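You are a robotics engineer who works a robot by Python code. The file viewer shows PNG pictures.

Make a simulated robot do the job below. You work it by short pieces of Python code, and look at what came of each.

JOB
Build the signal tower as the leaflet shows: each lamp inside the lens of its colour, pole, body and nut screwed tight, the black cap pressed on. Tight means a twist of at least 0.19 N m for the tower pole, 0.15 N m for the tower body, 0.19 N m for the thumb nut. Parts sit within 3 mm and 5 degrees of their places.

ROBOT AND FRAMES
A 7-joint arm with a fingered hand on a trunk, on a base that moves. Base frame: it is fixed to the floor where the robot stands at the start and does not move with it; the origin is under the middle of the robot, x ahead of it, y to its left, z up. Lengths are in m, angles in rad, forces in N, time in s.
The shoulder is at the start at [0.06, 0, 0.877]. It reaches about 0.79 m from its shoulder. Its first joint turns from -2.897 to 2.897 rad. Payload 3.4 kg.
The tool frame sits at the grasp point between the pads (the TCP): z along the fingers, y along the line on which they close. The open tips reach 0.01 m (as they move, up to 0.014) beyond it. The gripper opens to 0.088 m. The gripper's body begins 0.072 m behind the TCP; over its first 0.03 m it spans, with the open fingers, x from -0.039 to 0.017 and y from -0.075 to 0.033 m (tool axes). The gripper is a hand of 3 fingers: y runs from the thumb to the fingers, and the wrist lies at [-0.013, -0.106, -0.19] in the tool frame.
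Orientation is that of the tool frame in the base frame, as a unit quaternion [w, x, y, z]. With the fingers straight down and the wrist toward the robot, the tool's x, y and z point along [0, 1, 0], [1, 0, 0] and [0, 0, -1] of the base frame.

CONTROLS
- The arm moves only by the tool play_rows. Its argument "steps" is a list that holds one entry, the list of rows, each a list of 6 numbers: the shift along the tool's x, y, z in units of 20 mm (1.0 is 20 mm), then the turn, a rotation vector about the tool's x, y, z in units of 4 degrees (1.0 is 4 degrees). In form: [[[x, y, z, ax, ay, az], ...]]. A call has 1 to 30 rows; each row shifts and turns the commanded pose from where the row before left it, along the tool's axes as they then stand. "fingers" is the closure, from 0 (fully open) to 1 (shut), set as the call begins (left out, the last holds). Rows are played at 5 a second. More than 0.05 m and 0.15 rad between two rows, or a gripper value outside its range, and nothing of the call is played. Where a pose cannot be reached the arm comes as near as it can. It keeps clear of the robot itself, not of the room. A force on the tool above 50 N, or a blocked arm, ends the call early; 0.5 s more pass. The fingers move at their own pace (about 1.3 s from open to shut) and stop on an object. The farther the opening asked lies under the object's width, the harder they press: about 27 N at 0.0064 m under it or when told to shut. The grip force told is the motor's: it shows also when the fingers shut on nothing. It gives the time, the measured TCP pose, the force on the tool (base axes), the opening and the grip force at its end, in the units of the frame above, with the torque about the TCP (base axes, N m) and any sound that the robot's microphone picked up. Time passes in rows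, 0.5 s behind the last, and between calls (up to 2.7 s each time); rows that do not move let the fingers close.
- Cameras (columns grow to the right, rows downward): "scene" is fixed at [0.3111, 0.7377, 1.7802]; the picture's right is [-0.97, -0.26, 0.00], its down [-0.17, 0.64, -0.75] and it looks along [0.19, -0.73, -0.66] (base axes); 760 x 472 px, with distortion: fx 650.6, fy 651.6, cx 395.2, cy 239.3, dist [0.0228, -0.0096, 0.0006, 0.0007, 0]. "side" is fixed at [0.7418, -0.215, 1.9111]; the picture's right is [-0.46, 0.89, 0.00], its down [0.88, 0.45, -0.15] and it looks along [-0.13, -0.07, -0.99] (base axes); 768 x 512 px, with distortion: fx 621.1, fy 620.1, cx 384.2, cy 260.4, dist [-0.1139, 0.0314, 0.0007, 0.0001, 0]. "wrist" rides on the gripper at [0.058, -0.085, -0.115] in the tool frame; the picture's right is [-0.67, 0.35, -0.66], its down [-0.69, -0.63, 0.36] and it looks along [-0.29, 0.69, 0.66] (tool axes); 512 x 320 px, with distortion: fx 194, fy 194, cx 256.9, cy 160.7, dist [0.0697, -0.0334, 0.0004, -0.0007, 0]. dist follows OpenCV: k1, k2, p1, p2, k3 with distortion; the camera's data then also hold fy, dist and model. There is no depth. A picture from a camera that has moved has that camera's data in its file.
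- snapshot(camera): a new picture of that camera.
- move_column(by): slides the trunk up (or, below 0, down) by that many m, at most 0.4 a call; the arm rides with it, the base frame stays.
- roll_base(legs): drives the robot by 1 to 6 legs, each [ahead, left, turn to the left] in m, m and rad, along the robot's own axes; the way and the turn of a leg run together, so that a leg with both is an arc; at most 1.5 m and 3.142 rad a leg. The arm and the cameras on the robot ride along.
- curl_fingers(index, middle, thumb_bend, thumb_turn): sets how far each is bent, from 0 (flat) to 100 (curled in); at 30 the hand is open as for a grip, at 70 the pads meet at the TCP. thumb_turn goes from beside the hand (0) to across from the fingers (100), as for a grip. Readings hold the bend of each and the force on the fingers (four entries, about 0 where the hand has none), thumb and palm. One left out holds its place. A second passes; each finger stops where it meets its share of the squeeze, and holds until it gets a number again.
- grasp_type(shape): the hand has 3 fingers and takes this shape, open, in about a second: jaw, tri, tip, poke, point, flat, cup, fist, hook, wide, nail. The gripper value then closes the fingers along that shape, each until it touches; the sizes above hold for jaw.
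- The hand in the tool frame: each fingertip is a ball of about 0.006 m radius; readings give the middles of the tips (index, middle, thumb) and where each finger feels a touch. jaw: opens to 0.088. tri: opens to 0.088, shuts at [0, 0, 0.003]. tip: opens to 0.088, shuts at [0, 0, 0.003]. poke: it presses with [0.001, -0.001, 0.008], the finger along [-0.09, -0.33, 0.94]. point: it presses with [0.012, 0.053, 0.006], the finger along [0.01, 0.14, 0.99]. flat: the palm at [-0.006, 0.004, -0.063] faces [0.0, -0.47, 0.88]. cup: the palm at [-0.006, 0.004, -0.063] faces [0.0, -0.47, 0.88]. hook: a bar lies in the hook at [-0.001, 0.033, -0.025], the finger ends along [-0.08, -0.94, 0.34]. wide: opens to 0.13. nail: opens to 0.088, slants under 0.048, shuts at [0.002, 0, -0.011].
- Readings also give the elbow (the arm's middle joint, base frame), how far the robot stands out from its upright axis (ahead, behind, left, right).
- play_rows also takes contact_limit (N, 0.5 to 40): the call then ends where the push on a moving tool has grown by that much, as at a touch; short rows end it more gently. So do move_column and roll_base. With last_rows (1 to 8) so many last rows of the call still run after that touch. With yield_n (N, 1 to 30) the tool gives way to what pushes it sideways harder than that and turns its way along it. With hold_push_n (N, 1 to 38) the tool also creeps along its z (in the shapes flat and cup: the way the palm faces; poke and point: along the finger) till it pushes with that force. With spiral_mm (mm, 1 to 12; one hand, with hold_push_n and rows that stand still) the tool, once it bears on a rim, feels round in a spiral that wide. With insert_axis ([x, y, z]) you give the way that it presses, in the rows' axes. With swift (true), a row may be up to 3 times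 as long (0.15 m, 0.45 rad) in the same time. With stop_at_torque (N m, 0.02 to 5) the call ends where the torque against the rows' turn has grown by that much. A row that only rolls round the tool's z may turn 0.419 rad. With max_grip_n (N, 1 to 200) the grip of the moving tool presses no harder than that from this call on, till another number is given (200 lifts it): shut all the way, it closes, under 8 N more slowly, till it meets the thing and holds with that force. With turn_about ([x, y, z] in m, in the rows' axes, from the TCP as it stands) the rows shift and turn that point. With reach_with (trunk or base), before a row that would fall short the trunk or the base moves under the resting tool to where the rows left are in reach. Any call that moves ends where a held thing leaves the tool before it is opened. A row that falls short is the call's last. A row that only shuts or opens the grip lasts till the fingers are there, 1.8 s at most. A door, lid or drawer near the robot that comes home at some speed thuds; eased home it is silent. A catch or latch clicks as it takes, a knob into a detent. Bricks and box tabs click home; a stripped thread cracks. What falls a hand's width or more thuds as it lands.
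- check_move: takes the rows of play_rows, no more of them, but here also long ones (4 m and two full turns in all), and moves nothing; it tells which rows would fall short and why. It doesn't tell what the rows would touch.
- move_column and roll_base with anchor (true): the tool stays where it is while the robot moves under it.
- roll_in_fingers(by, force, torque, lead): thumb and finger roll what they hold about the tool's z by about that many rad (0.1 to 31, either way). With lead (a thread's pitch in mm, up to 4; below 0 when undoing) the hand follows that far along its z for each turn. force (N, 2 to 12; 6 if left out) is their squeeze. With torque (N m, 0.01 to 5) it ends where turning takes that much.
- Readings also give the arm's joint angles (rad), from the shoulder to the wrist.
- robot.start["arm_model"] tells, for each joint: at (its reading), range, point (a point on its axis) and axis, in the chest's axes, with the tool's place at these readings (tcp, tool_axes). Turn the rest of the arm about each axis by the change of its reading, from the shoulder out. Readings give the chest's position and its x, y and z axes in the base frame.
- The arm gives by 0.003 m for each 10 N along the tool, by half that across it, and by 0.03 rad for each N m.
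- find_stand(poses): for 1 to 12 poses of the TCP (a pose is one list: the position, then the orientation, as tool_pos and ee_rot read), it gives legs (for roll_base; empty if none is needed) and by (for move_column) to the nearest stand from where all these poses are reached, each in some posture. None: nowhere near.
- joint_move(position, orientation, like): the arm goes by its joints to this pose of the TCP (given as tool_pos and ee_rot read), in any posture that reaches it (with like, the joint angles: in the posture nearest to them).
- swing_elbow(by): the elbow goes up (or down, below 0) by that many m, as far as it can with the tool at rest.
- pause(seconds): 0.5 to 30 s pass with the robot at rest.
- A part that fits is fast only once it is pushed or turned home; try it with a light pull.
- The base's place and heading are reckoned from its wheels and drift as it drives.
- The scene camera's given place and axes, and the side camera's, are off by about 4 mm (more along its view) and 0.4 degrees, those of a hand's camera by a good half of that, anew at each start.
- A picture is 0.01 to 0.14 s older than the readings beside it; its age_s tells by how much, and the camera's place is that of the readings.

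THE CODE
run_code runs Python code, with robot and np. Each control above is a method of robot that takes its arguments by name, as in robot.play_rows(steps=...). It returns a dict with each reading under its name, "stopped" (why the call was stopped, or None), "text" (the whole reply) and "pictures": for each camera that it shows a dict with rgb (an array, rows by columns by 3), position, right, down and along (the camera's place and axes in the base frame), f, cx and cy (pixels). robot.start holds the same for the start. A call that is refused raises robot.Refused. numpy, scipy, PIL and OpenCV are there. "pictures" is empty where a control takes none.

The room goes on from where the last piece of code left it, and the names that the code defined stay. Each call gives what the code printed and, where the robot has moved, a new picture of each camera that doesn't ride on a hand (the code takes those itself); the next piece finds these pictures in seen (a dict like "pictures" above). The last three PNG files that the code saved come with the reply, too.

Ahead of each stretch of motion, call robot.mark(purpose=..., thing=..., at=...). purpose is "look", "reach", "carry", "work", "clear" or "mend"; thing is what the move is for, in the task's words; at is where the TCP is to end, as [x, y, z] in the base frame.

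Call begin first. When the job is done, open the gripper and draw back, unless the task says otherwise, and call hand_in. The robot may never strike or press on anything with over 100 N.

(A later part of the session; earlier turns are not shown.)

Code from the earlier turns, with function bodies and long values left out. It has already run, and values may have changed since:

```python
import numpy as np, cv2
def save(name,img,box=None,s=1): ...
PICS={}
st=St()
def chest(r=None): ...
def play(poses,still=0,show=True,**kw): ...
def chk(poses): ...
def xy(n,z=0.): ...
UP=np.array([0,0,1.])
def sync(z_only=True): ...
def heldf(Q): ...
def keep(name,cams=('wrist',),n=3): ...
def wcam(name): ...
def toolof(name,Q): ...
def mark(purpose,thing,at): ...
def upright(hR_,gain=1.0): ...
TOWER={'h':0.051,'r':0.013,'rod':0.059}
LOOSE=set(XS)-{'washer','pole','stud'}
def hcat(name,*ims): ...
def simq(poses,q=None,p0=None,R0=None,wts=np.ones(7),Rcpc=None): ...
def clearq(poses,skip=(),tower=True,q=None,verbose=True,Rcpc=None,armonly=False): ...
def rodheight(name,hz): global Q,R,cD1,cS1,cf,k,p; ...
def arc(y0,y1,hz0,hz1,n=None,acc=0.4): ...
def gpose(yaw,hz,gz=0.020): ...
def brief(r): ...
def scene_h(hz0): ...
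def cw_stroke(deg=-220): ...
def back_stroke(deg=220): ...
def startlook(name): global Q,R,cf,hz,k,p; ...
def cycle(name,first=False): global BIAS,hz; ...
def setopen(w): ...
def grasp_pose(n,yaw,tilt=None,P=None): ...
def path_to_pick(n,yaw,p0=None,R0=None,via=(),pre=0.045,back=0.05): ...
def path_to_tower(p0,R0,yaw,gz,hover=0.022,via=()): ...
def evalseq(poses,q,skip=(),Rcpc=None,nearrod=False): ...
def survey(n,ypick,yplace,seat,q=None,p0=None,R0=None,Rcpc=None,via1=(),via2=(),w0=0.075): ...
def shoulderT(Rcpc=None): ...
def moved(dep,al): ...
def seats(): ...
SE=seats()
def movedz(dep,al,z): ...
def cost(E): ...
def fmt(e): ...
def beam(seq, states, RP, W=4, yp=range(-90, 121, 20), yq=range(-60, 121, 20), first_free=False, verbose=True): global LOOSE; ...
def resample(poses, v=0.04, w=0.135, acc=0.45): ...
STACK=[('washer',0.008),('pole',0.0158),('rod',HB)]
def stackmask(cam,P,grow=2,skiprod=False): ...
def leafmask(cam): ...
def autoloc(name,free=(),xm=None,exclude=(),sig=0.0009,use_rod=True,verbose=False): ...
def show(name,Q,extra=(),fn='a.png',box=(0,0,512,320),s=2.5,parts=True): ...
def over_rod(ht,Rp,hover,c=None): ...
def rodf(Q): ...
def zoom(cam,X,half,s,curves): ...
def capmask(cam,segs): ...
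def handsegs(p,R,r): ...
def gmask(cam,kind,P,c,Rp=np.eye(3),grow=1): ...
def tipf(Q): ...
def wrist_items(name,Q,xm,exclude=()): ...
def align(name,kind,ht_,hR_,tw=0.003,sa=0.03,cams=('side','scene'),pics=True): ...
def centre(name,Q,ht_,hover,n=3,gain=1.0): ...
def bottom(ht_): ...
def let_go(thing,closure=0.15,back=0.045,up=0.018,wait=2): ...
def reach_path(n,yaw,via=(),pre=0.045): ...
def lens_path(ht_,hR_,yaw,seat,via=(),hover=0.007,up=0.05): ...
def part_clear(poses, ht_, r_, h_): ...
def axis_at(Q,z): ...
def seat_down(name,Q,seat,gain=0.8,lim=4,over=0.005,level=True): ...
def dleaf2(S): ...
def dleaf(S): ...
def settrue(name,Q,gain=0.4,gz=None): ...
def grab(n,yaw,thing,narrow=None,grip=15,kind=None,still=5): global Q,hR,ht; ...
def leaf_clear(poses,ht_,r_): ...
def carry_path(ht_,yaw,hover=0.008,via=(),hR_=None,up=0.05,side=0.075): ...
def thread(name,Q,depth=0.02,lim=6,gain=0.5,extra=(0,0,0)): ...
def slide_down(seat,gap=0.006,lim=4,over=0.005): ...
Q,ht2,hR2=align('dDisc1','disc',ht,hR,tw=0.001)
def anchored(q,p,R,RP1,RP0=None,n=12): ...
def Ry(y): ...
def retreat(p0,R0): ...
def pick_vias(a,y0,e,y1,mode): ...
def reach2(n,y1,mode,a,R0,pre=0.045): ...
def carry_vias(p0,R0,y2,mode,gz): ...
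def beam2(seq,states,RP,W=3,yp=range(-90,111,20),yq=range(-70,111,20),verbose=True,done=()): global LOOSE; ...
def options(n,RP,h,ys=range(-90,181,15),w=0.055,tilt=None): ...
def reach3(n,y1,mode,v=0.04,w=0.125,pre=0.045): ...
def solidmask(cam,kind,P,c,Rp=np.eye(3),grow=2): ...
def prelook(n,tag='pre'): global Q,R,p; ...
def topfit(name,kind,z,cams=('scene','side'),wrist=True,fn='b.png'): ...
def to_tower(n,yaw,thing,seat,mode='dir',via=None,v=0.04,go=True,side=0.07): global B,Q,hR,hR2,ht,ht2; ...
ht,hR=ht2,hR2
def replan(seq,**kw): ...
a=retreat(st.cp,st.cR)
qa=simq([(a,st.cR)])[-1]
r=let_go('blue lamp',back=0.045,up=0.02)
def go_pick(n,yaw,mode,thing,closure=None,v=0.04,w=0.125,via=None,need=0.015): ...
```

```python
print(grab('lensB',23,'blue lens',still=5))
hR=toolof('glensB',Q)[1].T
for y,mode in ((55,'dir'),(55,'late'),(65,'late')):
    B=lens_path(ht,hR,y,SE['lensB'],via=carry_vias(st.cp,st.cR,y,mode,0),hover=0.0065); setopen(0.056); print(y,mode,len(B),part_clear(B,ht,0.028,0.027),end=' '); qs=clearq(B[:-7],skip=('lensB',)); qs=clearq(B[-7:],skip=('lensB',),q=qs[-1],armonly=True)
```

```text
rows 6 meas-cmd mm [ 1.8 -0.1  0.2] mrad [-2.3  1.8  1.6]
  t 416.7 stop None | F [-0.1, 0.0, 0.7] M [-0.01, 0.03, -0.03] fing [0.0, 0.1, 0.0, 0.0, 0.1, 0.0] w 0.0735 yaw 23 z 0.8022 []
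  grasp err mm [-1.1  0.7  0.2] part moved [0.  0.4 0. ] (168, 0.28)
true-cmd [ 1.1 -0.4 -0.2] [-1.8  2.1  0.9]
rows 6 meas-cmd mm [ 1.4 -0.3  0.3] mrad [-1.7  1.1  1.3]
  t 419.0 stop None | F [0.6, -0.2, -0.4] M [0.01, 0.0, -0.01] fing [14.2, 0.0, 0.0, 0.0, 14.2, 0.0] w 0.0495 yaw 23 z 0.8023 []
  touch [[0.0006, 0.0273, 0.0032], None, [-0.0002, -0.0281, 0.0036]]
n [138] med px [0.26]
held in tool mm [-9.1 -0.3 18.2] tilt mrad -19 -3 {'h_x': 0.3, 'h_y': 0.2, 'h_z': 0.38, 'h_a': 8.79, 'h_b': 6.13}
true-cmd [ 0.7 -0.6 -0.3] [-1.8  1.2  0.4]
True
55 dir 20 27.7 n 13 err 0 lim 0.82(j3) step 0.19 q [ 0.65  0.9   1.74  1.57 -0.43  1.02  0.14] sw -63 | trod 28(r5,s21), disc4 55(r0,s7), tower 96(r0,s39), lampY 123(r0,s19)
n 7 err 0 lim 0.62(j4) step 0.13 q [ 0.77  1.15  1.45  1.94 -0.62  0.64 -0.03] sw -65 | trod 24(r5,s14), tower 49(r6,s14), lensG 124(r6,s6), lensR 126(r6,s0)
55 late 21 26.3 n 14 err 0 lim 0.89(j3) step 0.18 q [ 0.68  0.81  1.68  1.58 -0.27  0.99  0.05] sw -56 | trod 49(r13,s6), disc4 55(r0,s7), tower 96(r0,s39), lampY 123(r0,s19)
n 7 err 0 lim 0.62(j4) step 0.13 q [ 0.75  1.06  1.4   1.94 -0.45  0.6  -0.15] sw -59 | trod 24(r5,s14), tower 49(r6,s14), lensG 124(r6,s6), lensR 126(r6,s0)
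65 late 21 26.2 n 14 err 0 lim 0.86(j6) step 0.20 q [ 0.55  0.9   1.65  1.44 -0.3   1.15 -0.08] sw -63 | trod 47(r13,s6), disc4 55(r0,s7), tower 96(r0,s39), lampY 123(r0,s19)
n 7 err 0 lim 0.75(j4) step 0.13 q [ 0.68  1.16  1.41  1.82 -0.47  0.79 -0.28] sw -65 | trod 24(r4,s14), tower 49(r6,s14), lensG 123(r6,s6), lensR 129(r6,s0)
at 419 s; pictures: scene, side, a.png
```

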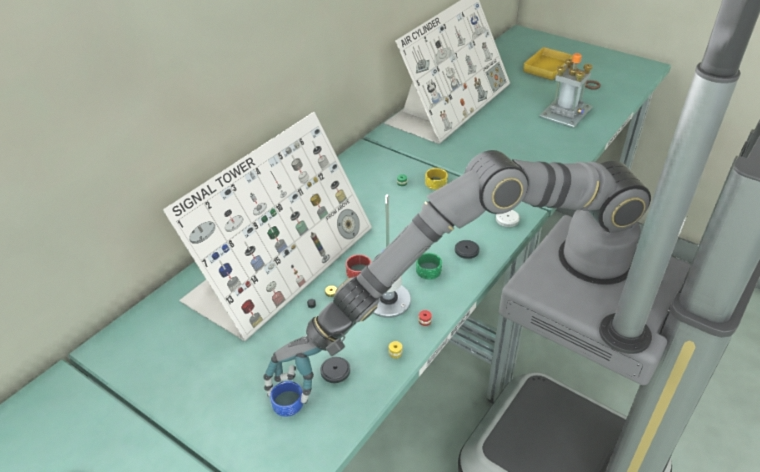

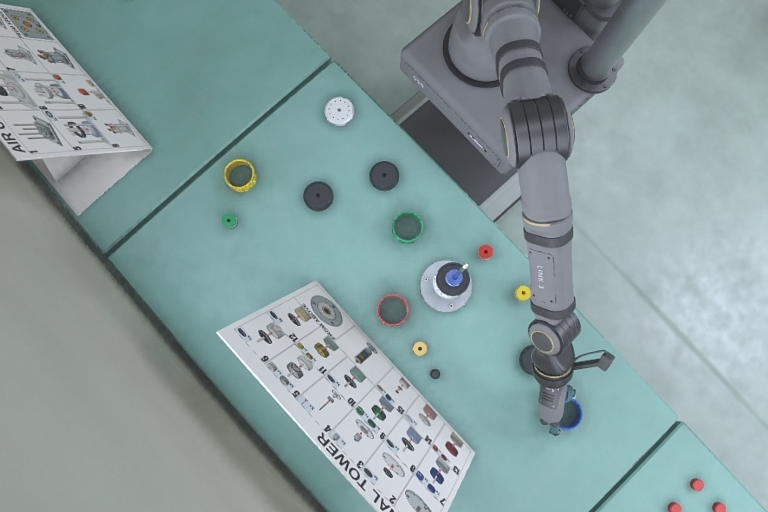

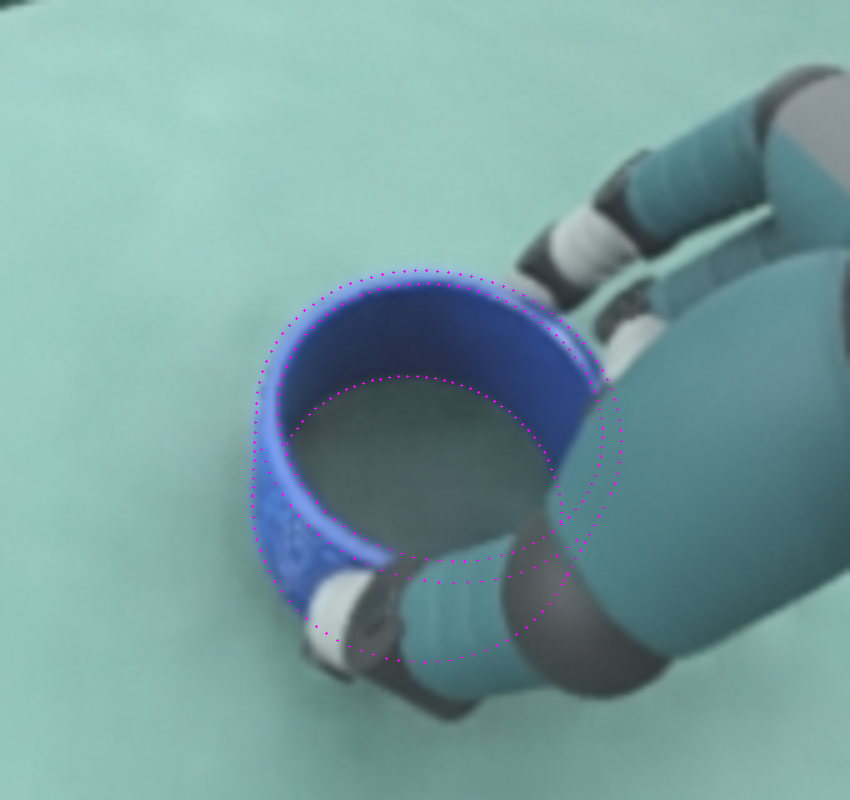

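```python
def soft(P_,ds=(0.0055,0.003,0.0015)):
    p_,R_=P_[-1]; return P_+[(p_-UP*z,R_) for z in np.cumsum(ds)]
def lens_to_tower(n,yaw,thing,mode='dir',via=None,up=0.05):
    global Q,ht,hR,ht2,hR2,B
    hR=toolof('g'+n,Q)[1].T; via=carry_vias(st.cp,st.cR,yaw,mode,0) if via is None else via
    B=soft(lens_path(ht,hR,yaw,SE[n],via=via,hover=0.016,up=up)); setopen(0.056); pc=part_clear(B,ht,0.028,0.027); print(len(B),'part-rod',pc,'part-leaf',leaf_clear(B,ht,0.033))
    k_=next(i for i,(p_,R_) in enumerate(B) if np.linalg.norm((p_+R_@ht-xy('stud'))[:2])<0.003); qs=clearq(B[:k_],skip=(n,)); qs=clearq(B[k_:],skip=(n,),q=qs[-1],armonly=True)
    if pc<12 or not chk(B): return False
    mark('carry',thing,B[-1][0]-UP*0.006)
    r=play(B,show=False); brief(r); LOOSE.discard(n); print(r.get('touch'),r['joint angles'])
    if r['stopped']: return False
    keep('o'+n,cams=('wrist','side','scene'),n=3); Q,ht2,hR2=align('o'+n,'lens',ht,hR,tw=0.001,sa=0.02)
    p,R=toolof('o'+n,Q); print('true-cmd',np.round((p-st.cp)*1e3,1),'off seat',np.round((heldf(Q)[0]-axis_at(Q,SE[n]))*1e3,1)); return True
print(lens_to_tower('lensB',60,'blue lens','late'))
```

```text
24 part-rod 28.9 part-leaf 143.6
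n 15 err 0 lim 0.86(j3) step 0.19 q [ 0.72  0.88  1.71  1.57 -0.28  1.08 -0.05] sw -61 | trod 47(r14,s6), disc4 54(r0,s7), tower 96(r0,s39), lampY 123(r0,s19)
n 9 err 0 lim 0.68(j4) step 0.09 q [ 0.72  1.11  1.4   1.88 -0.46  0.69 -0.22] sw -62 | trod 24(r3,s14), tower 48(r8,s14), lensG 123(r8,s6), lensR 127(r8,s0)
every row is in reach
rows 24 meas-cmd mm [-0.9 -1.4 -0. ] mrad [-2.9 -6.5  0.7]
  t 424.3 stop None | F [-0.7, -0.8, 0.2] M [0.0, 0.01, 0.03] fing [14.0, 0.0, 0.0, 0.1, 14.0, 0.1] w 0.0488 yaw 60 z 0.9207 []
[[0.0004, 0.0279, 0.0033], None, [-0.0014, -0.0282, 0.0022]] [0.73, 1.114, 1.405, 1.888, -0.461, 0.689, -0.225]
n [137] med px [0.22]
held in tool mm [-10.2   0.   18.4] tilt mrad -10 -21 {'h_x': 0.23, 'h_y': 0.36, 'h_z': 0.47, 'h_a': 7.87, 'h_b': 5.9}
n [59, 0, 60, 186, 68, 0, 0, 52, 47, 137, 93, 115, 12] med px [0.18, None, 0.17, 0.18, 0.14, None, None, 0.45, 0.14, 0.24, 0.27, 0.33, 0.2]
held-tip mm [  -1.4   -1.8 -158.8] tilt -19 -20 tower -1.8 0.1 in tool [-10.2  -0.3  18. ] sd {'h_x': 0.18, 'h_y': 0.24, 'h_a': 6.71, 'h_b': 5.18, 'tw_a': 0.94, 'tw_b': 0.92}
true-cmd [-2.1 -0.7 -0.4] off seat [-1.3 -1.5  5.1]
True
at 424 s; pictures: scene, side, a.png
```

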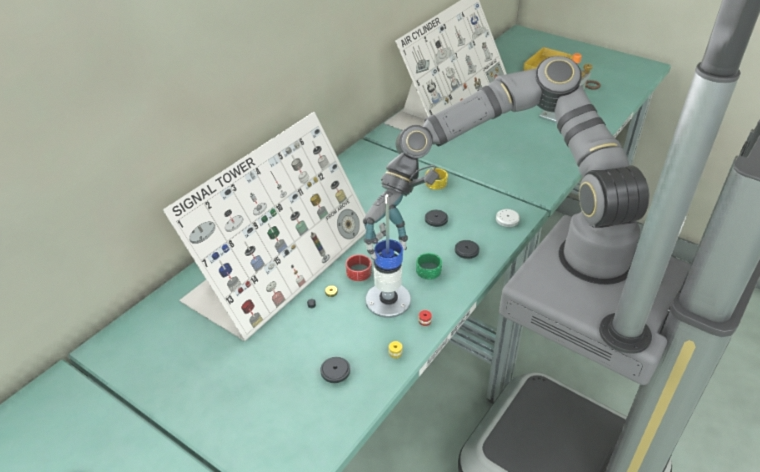

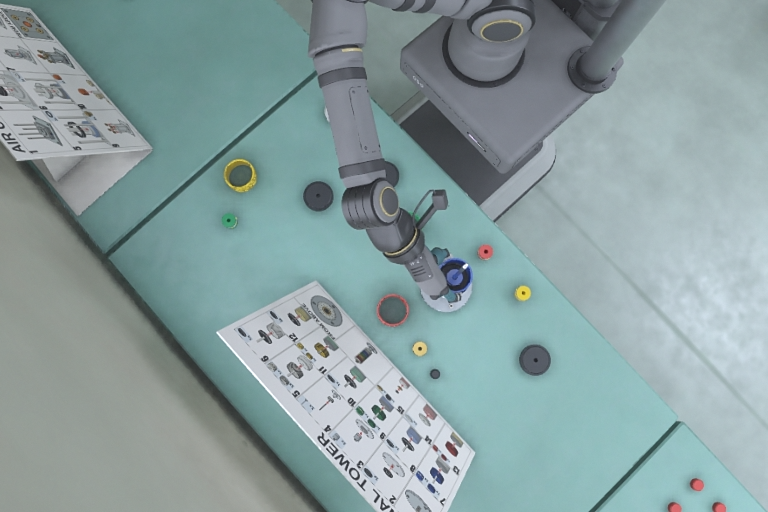

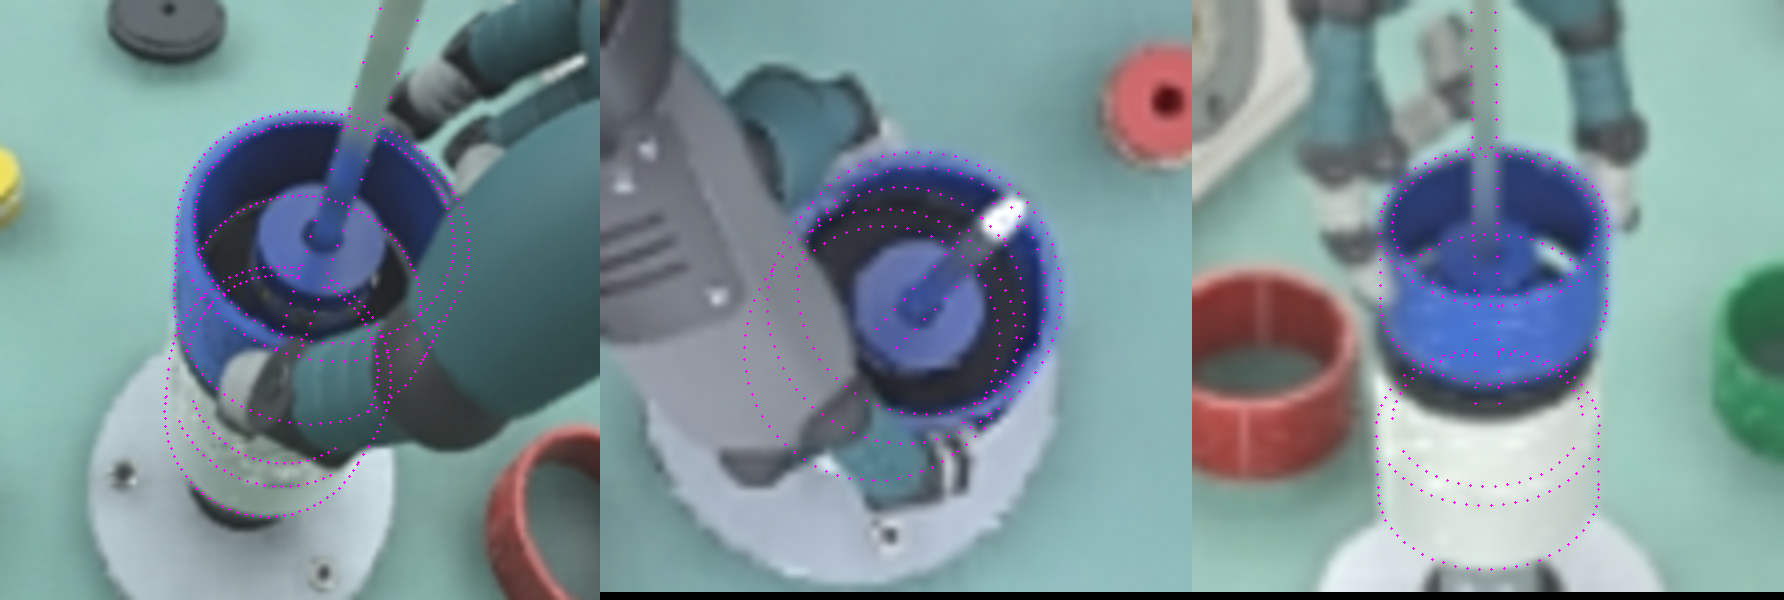

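```python
def seat_down(name,Q,seat,gain=0.6,lim=4,over=0.005,aim=(0,0,0)):
    p,R=toolof(name,Q); e=p-st.cp; off=heldf(Q)[0]-axis_at(Q,seat)-np.array(aim); H=off[2]; d=-(off-(1-gain)*e); d[2]=0
    settrue(name,Q); R1=upright(hR,0.8); dl=(st.cR-R1)@ht; print('  shift',np.round(d*1e3,1))
    zs=[0.0003,0.0009]
    while zs[-1]<H+over: zs.append(zs[-1]+0.0013)
    P_=[(st.cp+(d+dl)*(0.7 if i==0 else 1)-UP*z,R1) for i,z in enumerate(zs)]
    r=play(P_,contact_limit=lim,show=False); brief(r)
    if r['stopped']: sync()
    print('  bottom %.1f seat %.1f'%(bottom(ht)*1e3,seat*1e3),r.get('touch')); return r
def check_held(name,kind,seat):
    global Q,ht2,hR2
    keep(name,cams=('wrist','side','scene'),n=3); Q,ht2,hR2=align(name,kind,ht,hR,tw=0.001,sa=0.04); off=heldf(Q)[0]-axis_at(Q,seat); print('off seat',np.round(off*1e3,1)); return off
ht,hR=ht2,hR2
r=seat_down('olensB',Q,SE['lensB'],aim=(-0.0001,0.0002,0))
off=check_held('dlensB','lens',SE['lensB'])
```

```text
true-cmd [-2.1 -0.7 -0.4] [-1.4 -5.2 -3.1]
  shift [0.4 1.4 0. ]
rows 10 meas-cmd mm [2.1 0.7 5.5] mrad [ 2.1 -1.5  0.3]
  t 426.4 stop stopped in row 8: the force on the tool changed by as much as was asked; the commanded pose now lies on the row's line, as far along as the tool got | F [-0.7, -1.3, 1.8] M [-0.02, -0.01, 0.01] fing [13.8, 0.0, 0.0, 0.1, 14.7, 0.0] w 0.0488 yaw 60 z 0.9147 []
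  bottom 112.6 seat 113.0 [[-0.0002, 0.0268, 0.0033], None, [-0.0006, -0.028, 0.0031]]
n [126] med px [0.24]
held in tool mm [-9.8 -0.5 18.3] tilt mrad -8 1 {'h_x': 0.23, 'h_y': 0.4, 'h_z': 0.48, 'h_a': 9.91, 'h_b': 6.52}
n [61, 0, 61, 191, 70, 0, 0, 53, 48, 124, 90, 107, 19] med px [0.27, None, 0.11, 0.18, 0.14, None, None, 0.39, 0.14, 0.23, 0.16, 0.33, 0.08]
held-tip mm [   0.1    0.6 -163.1] tilt -6 5 tower -1.9 0.1 in tool [-9.7 -0.8 18. ] sd {'h_x': 0.18, 'h_y': 0.25, 'h_a': 7.86, 'h_b': 5.87, 'tw_a': 0.94, 'tw_b': 0.91}
off seat [0.1 0.9 0.8]
at 426 s; pictures: scene, side, a.png
```

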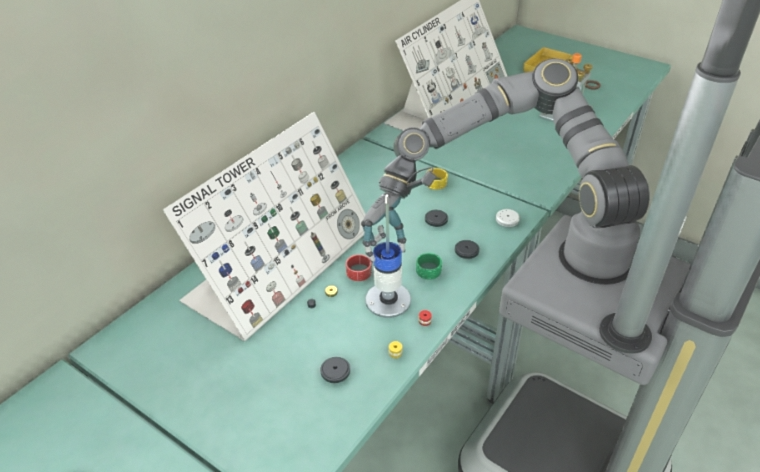

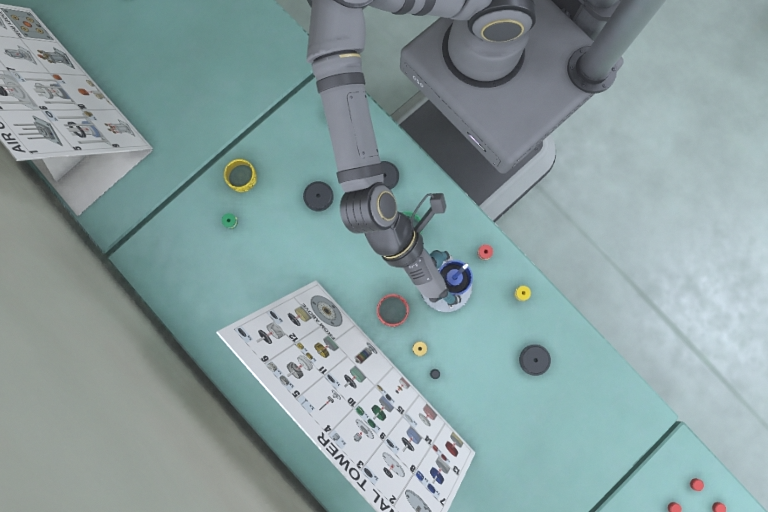

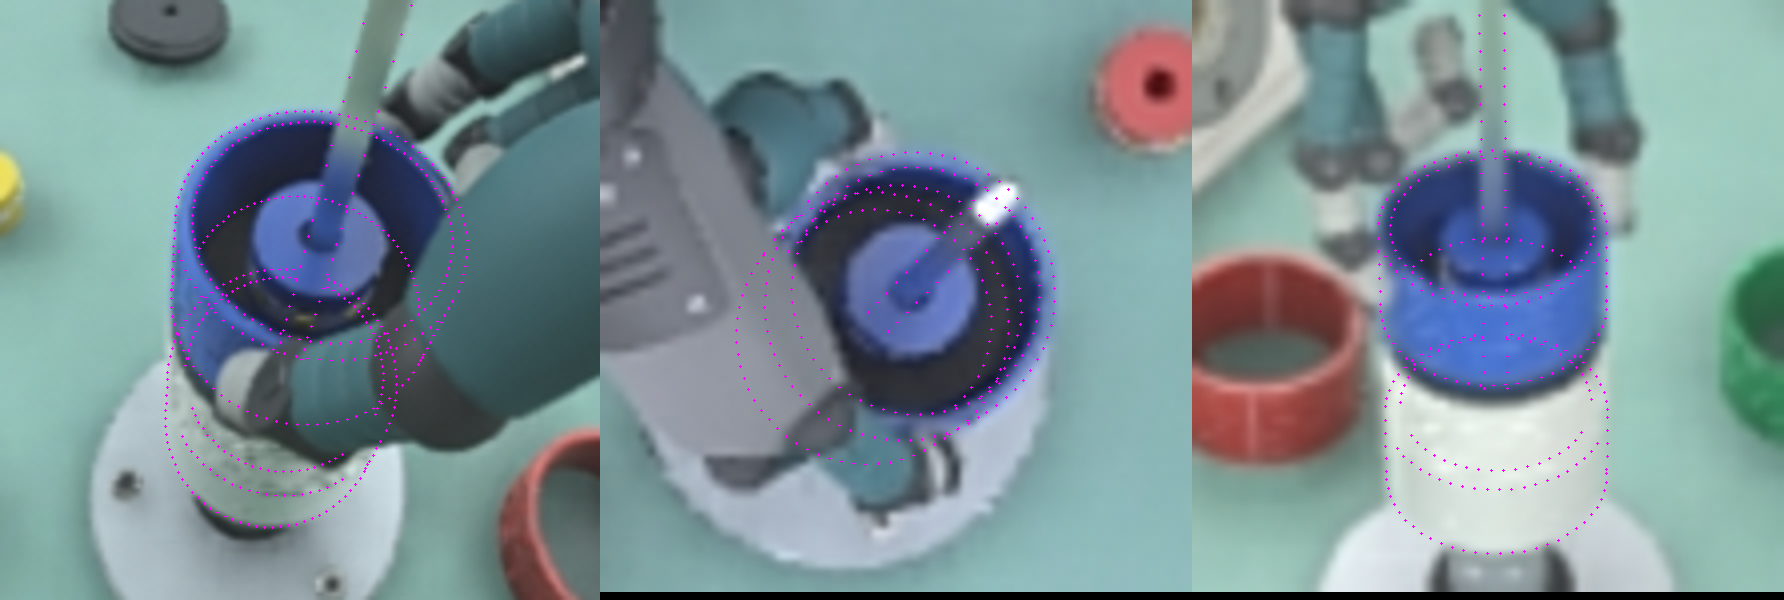

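```python
settrue('dlensB',Q,gz=0.7)
STACK.append(('lens',0.1136)); TOWER['h']=0.141
def set_seats(base,k0,pitch=0.0353):
    for i,c_ in enumerate('WBGYR'):
        if i<k0: continue
        z=base+(i-k0)*pitch; SE['lens'+c_]=z; SE['lamp'+c_]=z+0.0022; SE['top%d'%i]=z+0.0248
set_seats(0.1136,1); print({k:round(v*1e3,1) for k,v in SE.items()})
for d1,d2 in (('disc3','disc2'),('disc2','disc3')):
    S=replan([(d1,SE['top1']),('lampG',SE['lampG']),('lensG',SE['lensG']),(d2,SE['top2']),('lampY',SE['lampY'])])
```

```text
true-cmd [0.5 0.6 0.9] [-0.3 -1.5 -1.7]
{'lampW': 80.7, 'lensW': 78.0, 'top0': 101.9, 'lampB': 115.8, 'lensB': 113.6, 'top1': 138.4, 'lampG': 151.1, 'lensG': 148.9, 'top2': 173.7, 'lampY': 186.4, 'lensY': 184.2, 'top3': 209.0, 'lampR': 221.7, 'lensR': 219.5, 'top4': 244.3}
cost 50.7
    disc3 pick 55 cw n9 lim 0.39 st 0.14 31:lensG [ 1.4  1.3  1.2  2.1 -0.6  0.8 -0.7]
    disc3 place 40 dir n13 lim 0.34 st 0.14 35:tower n6 lim 0.46 st 0.10 48:tower [ 0.8  0.8  1.4  2.1 -0.3  0.3 -0. ]
    lampG pick -35 dir n13 lim 0.49 st 0.15 24:lensY [ 0.7  0.9  0.5  1.7 -0.1 -0.2  0.3]
    lampG place 70 dir n19 lim 0.68 st 0.17 36:lensY n6 lim 0.84 st 0.07 48:tower [ 0.6  1.1  1.4  1.7 -0.3  0.9 -0.4]
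    lensG pick 85 cw n7 lim 0.69 st 0.13 26:tower [ 0.8  1.4  1.2  1.7 -0.5  1.1 -0.9]
    lensG place 70 dir n12 lim 0.71 st 0.13 27:tower n6 lim 0.83 st 0.07 48:tower [ 0.6  1.   1.4  1.7 -0.3  0.9 -0.4]
    disc2 pick 55 dir n10 lim 0.67 st 0.13 29:tower [ 1.1  1.4  1.1  1.5 -0.4  1.1 -0.9]
    disc2 place 70 dir n14 lim 0.70 st 0.10 35:tower n5 lim 0.86 st 0.08 48:tower [ 0.6  1.   1.4  1.7 -0.2  0.9 -0.4]
    lampY pick 35 top n16 lim 0.30 st 0.20 22:tower [-0.   0.8  0.8  2.2 -0.  -0.4  0. ]
    lampY place 40 late n12 lim 0.30 st 0.22 19:tower n5 lim 0.50 st 0.09 51:tower [ 0.9  0.7  1.5  2.1 -0.1  0.5 -0.1]
cost 50.7
    disc2 pick 35 dir n9 lim 0.66 st 0.16 39:tower [ 1.3  1.4  1.2  1.8 -0.6  0.8 -0.6]
    disc2 place 40 dir n14 lim 0.57 st 0.08 35:tower n6 lim 0.46 st 0.10 48:tower [ 0.8  0.8  1.4  2.1 -0.3  0.3  0. ]
    lampG pick -35 dir n13 lim 0.49 st 0.15 24:lensY [ 0.7  0.9  0.5  1.7 -0.1 -0.2  0.4]
    lampG place 70 dir n19 lim 0.68 st 0.18 36:lensY n6 lim 0.84 st 0.07 48:tower [ 0.6  1.1  1.4  1.7 -0.3  0.9 -0.4]
    lensG pick 85 cw n7 lim 0.67 st 0.13 26:tower [ 0.8  1.4  1.2  1.7 -0.5  1.1 -0.9]
    lensG place 70 dir n12 lim 0.70 st 0.13 27:tower n6 lim 0.83 st 0.07 48:tower [ 0.6  1.1  1.4  1.7 -0.3  0.9 -0.4]
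    disc3 pick 85 cw n10 lim 0.65 st 0.11 27:tower [ 1.1  1.3  1.1  1.9 -0.5  1.2 -1. ]
    disc3 place 70 dir n13 lim 0.63 st 0.15 35:tower n5 lim 0.86 st 0.08 48:tower [ 0.6  1.   1.4  1.7 -0.2  0.9 -0.4]
    lampY pick 35 top n16 lim 0.30 st 0.21 22:tower [-0.   0.8  0.8  2.2 -0.  -0.4  0.1]
    lampY place 40 late n12 lim 0.30 st 0.22 19:tower n5 lim 0.50 st 0.09 51:tower [ 0.9  0.7  1.5  2.1 -0.1  0.5 -0.1]
at 426 s; pictures: none, as the robot has not moved
```

```python
r=let_go('blue lens',back=0.045,up=0.02)
if r['stopped'] is None: print(go_pick('disc2',42,'dir','black disc'))
cam=wcam('predisc2')(Q); hcat('b.png',zoom(cam,xy('stud',0.09),45,10,[]))
```

```text
rows 6 meas-cmd mm [ 0.4  0.7 -1.6] mrad [ 2.9 -4.1  0.9]
  t 429.1 stop None | F [0.0, -1.2, 0.6] M [0.01, -0.02, 0.0] fing [0.0, 0.1, 0.0, 0.0, 0.1, 0.0] w 0.0744 yaw 60 z 0.9337 []
n9 lim 0.63 st 0.11 39:tower q pre [ 1.3   1.35  1.26  1.72 -0.5   0.94 -0.64]
every row is in reach
rows 9 meas-cmd mm [-2.3  0.3 -2.4] mrad [ 5.3 -2.5 -1.3]
  t 431.6 stop None | F [0.1, -0.2, -1.1] M [0.0, 0.06, 0.01] fing [0.0, 0.1, 0.0, 0.1, 0.0, 0.0] w 0.0744 yaw 42 z 0.8336 []
[1.304, 1.351, 1.253, 1.719, -0.496, 0.93, -0.649]
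  fit {'lampR': (56, 0.19), 'nut': (15, 0.42), 'lampY': (45, 0.25), 'lensY': (44, 0.36), 'cap': (16, 0.2), 'disc3': (100, 0.13), 'lensR': (155, 0.29), 'disc2': (58, 0.11), 'lensG': (196, 0.19), 'stud': (78, 0.51)}
  disc2 shift mm [ 0.2 -0.2  0. ]
true-cmd [-2.   1.4 -2.4] [ 6.9 -2.2 -1.4]
True
at 432 s; pictures: scene, side, a.png, b.png
```

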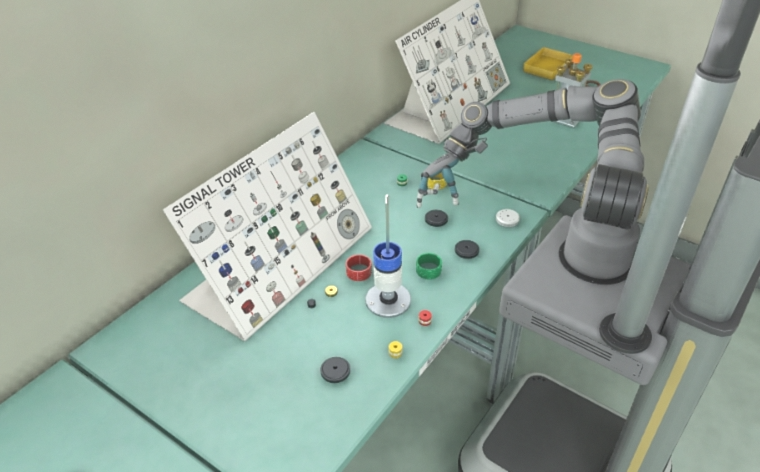

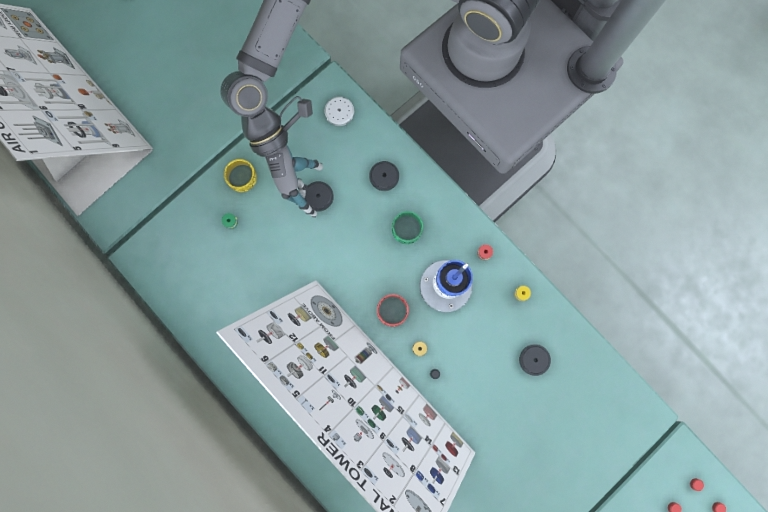

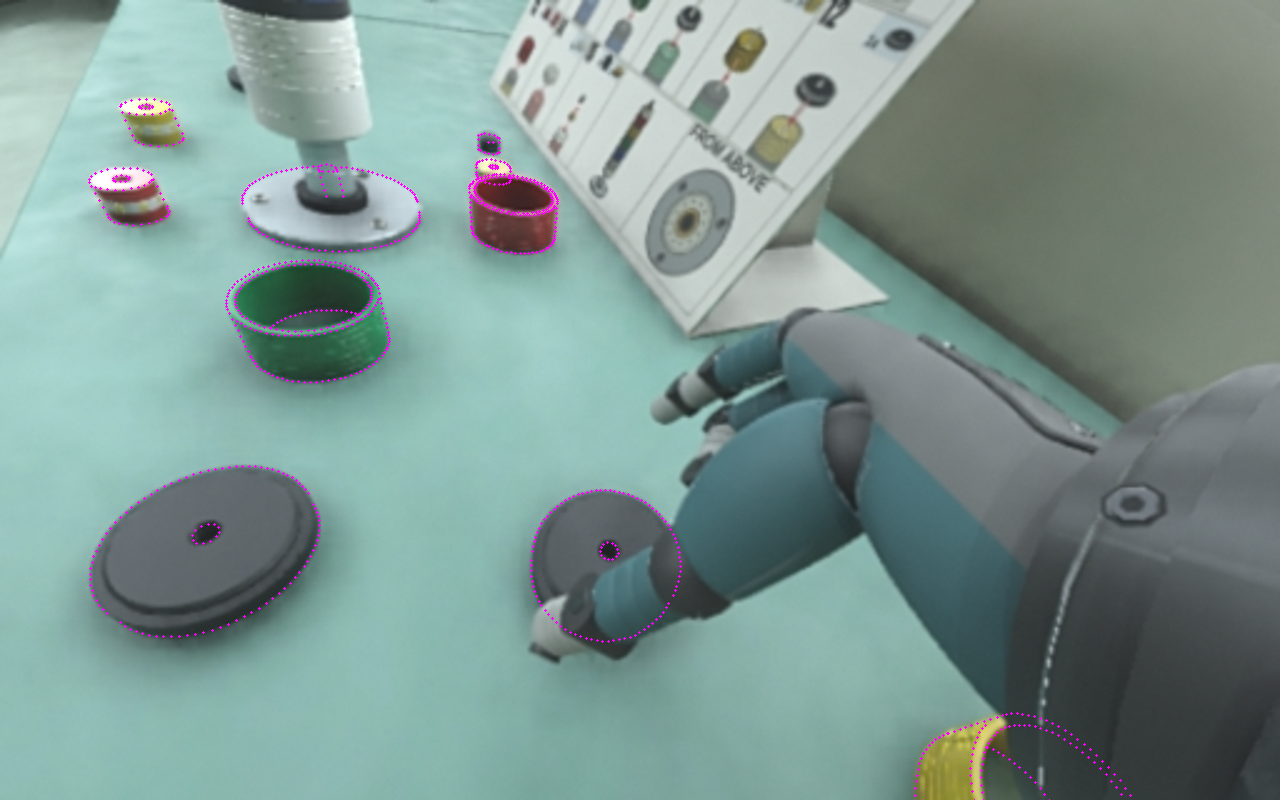

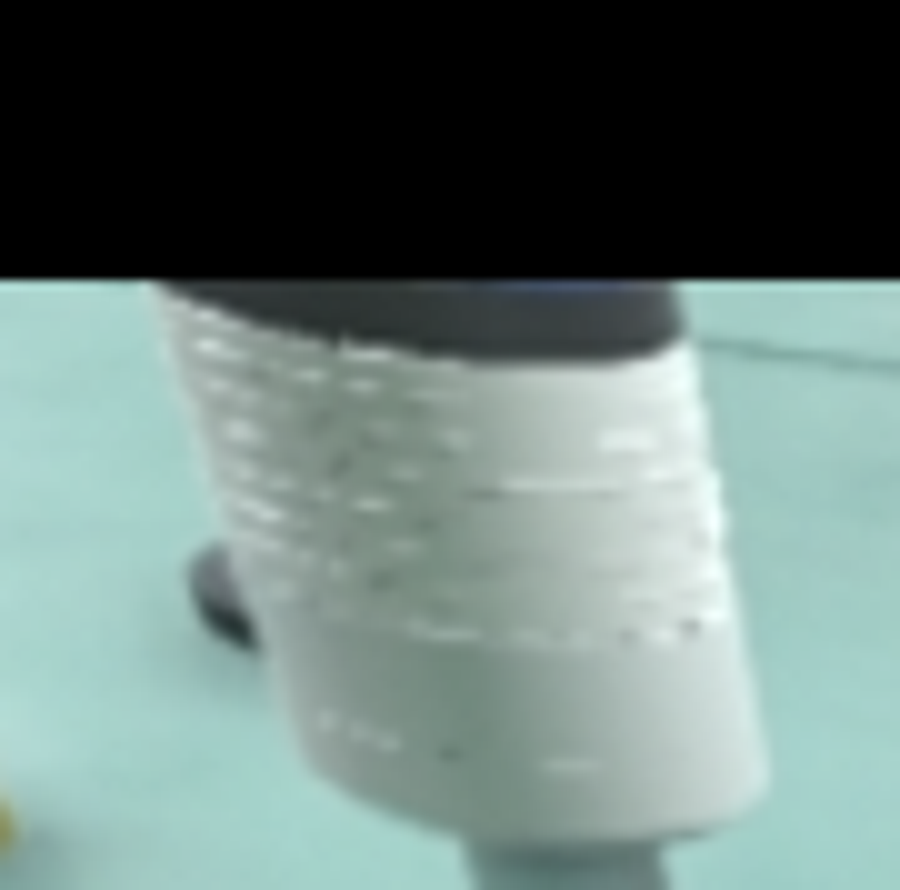

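```python
print(grab('disc2',42,'black disc',still=4))
cam=wcam('gdisc2')(Q); hcat('b.png',zoom(cam,xy('stud',0.06),45,10,[]))
```

```text
rows 6 meas-cmd mm [-0.8  0.7 -0.6] mrad [ 3.  -4.9 -4.6]
  t 434.0 stop None | F [0.2, 0.2, -0.1] M [0.02, -0.02, 0.02] fing [0.0, 0.0, 0.1, 0.0, 0.0, 0.0] w 0.0744 yaw 42 z 0.7904 []
  grasp err mm [ 1.1 -1.3  0.1] part moved [-0.1  0.1  0. ] (72, 0.09)
true-cmd [-1.2  1.3 -0.1] [ 6.6 -3.3 -1.4]
rows 5 meas-cmd mm [ 0.  -0.7  0.4] mrad [ 0.7 -3.8 -4.1]
  t 435.5 stop None | F [0.1, 0.0, 0.1] M [0.0, -0.01, 0.03] fing [11.7, 0.0, 0.1, 0.1, 11.8, 0.0] w 0.0503 yaw 42 z 0.7914 []
  touch [[0.0008, 0.0261, 0.0036], None, [-0.0003, -0.0303, 0.0034]]
n [54] med px [0.08]
held in tool mm [-3.9 -2.1  9. ] tilt mrad 9 1 {'h_x': 0.26, 'h_y': 0.24, 'h_z': 0.41, 'h_a': 14.28, 'h_b': 13.49}
true-cmd [-0.4  0.1  0.2] [ 4.6 -2.  -1.3]
True
at 435 s; pictures: scene, side, a.png, b.png
```

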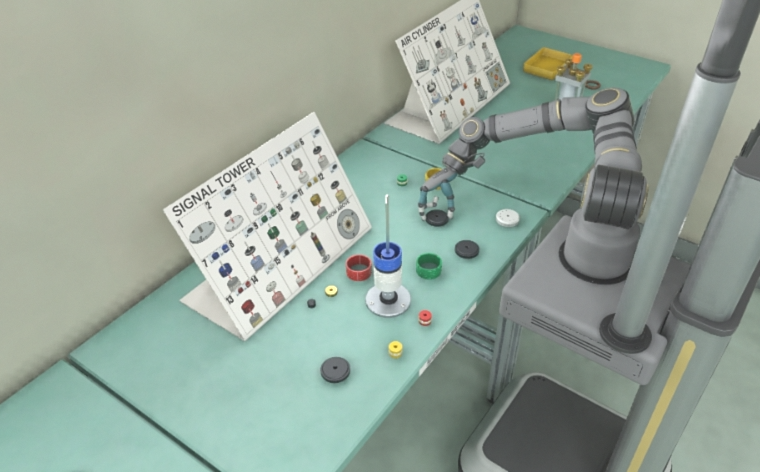

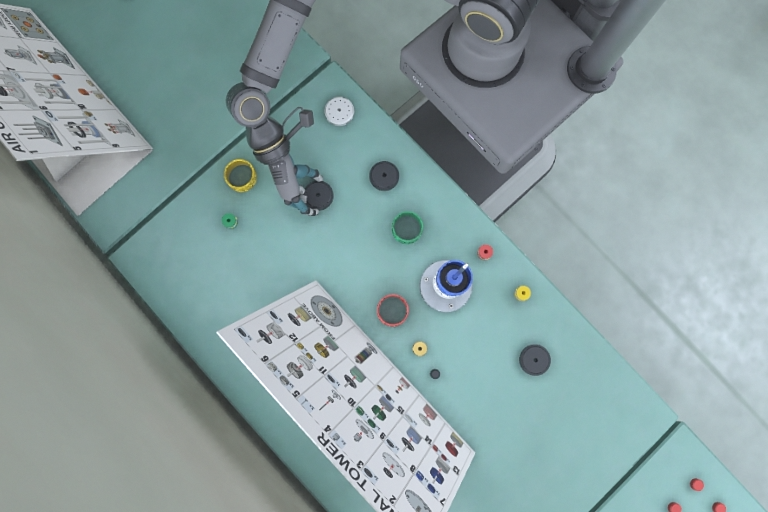

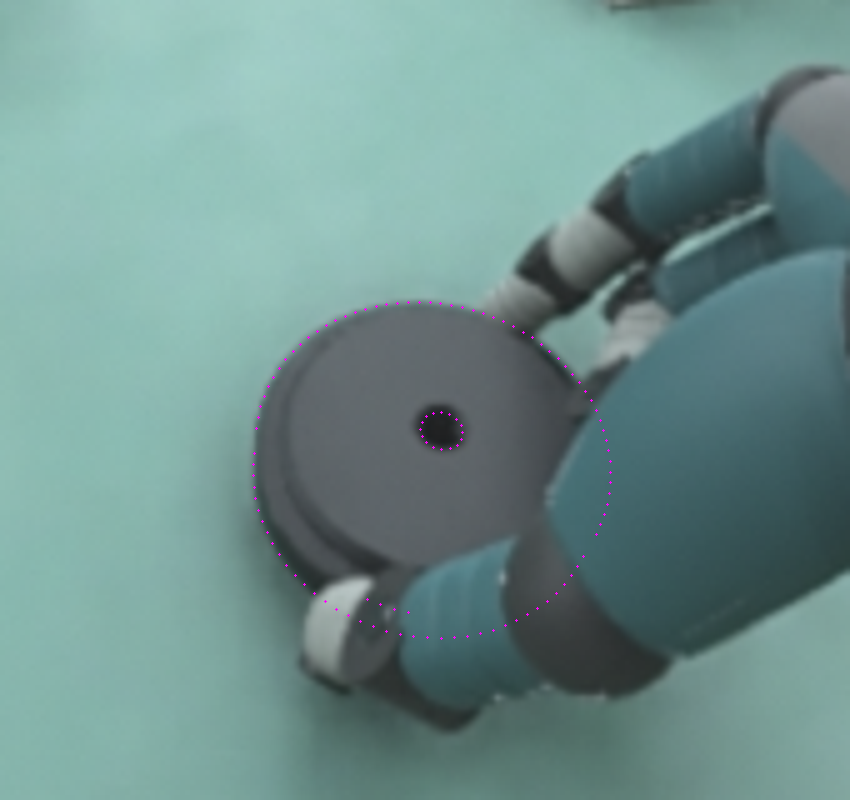

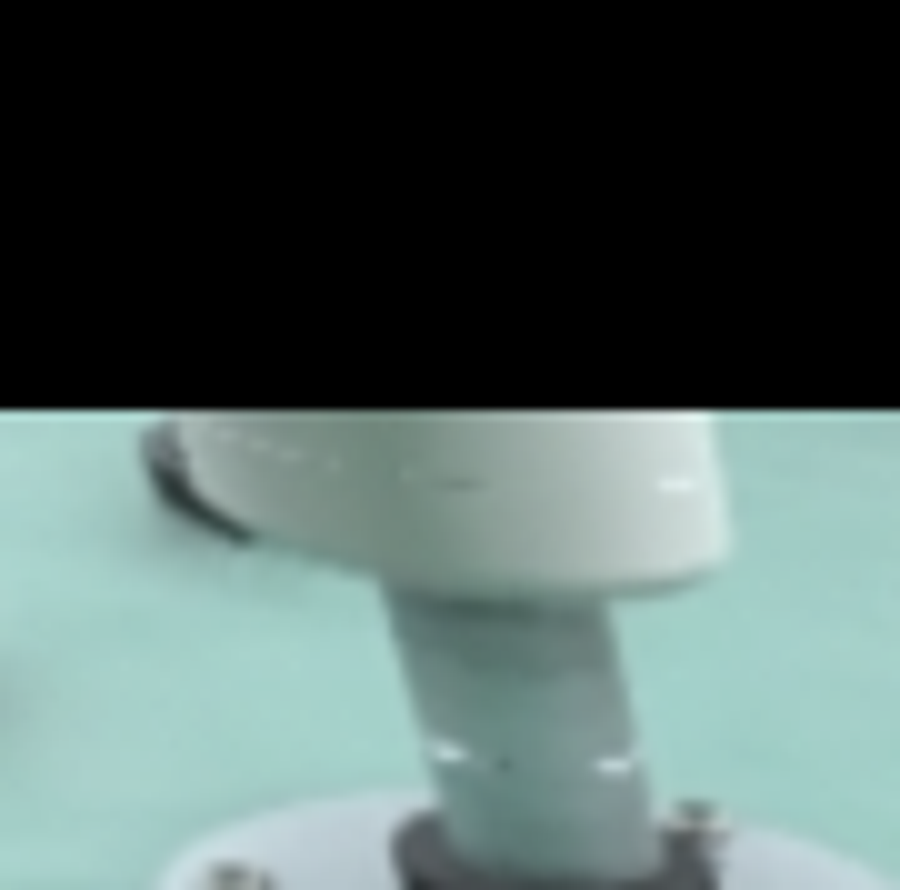

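```python
_carry_path=carry_path
def carry_path(ht_,yaw,hover=0.007,**kw): return soft(_carry_path(ht_,yaw,hover=hover+0.008,**kw),(0.005,0.003))
print(to_tower('disc2',48,'black disc',SE['top1']))
```

```text
16 part-rod 33.2 part-leaf 128.7
n 16 err 0 lim 0.67(j2) step 0.09 q [ 0.91  0.75  1.69  1.81 -0.18  0.81 -0.  ] sw -49 | trod 25(r15,s6), lensY 64(r0,s18), disc3 86(r0,s6), lampG 97(r0,s14)
every row is in reach
rows 16 meas-cmd mm [ 2.5  1.8 -1.7] mrad [-6.7 -0.7 -1.7]
  t 439.2 stop None | F [0.3, -0.5, -0.9] M [0.0, 0.0, -0.02] fing [14.8, 0.1, 0.0, 0.0, 14.8, 0.0] w 0.0487 yaw 48 z 1.0734 []
[[-0.0011, 0.0257, 0.0019], None, [0.0007, -0.029, 0.0028]] [0.902, 0.754, 1.688, 1.801, -0.195, 0.815, 0.01]
n [56] med px [0.09]
held in tool mm [-4.3 -1.5  9.1] tilt mrad -6 2 {'h_x': 0.3, 'h_y': 0.33, 'h_z': 0.56, 'h_a': 12.45, 'h_b': 12.59}
n [28, 0, 31, 54, 0, 111, 0, 41, 0, 56, 54, 62, 26] med px [0.13, None, 0.23, 0.12, None, 0.24, None, 0.16, None, 0.11, 0.11, 0.14, 0.07]
held-tip mm [2.  2.4 5.3] tilt -7 6 tower -2.0 -0.2 in tool [-4.2 -1.5  9. ] sd {'h_x': 0.3, 'h_y': 0.32, 'h_a': 9.02, 'h_b': 10.45, 'tw_a': 1.0, 'tw_b': 0.94}
true-cmd [ 1.3  2.3 -1.5]
True
at 439 s; pictures: scene, side, a.png
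```

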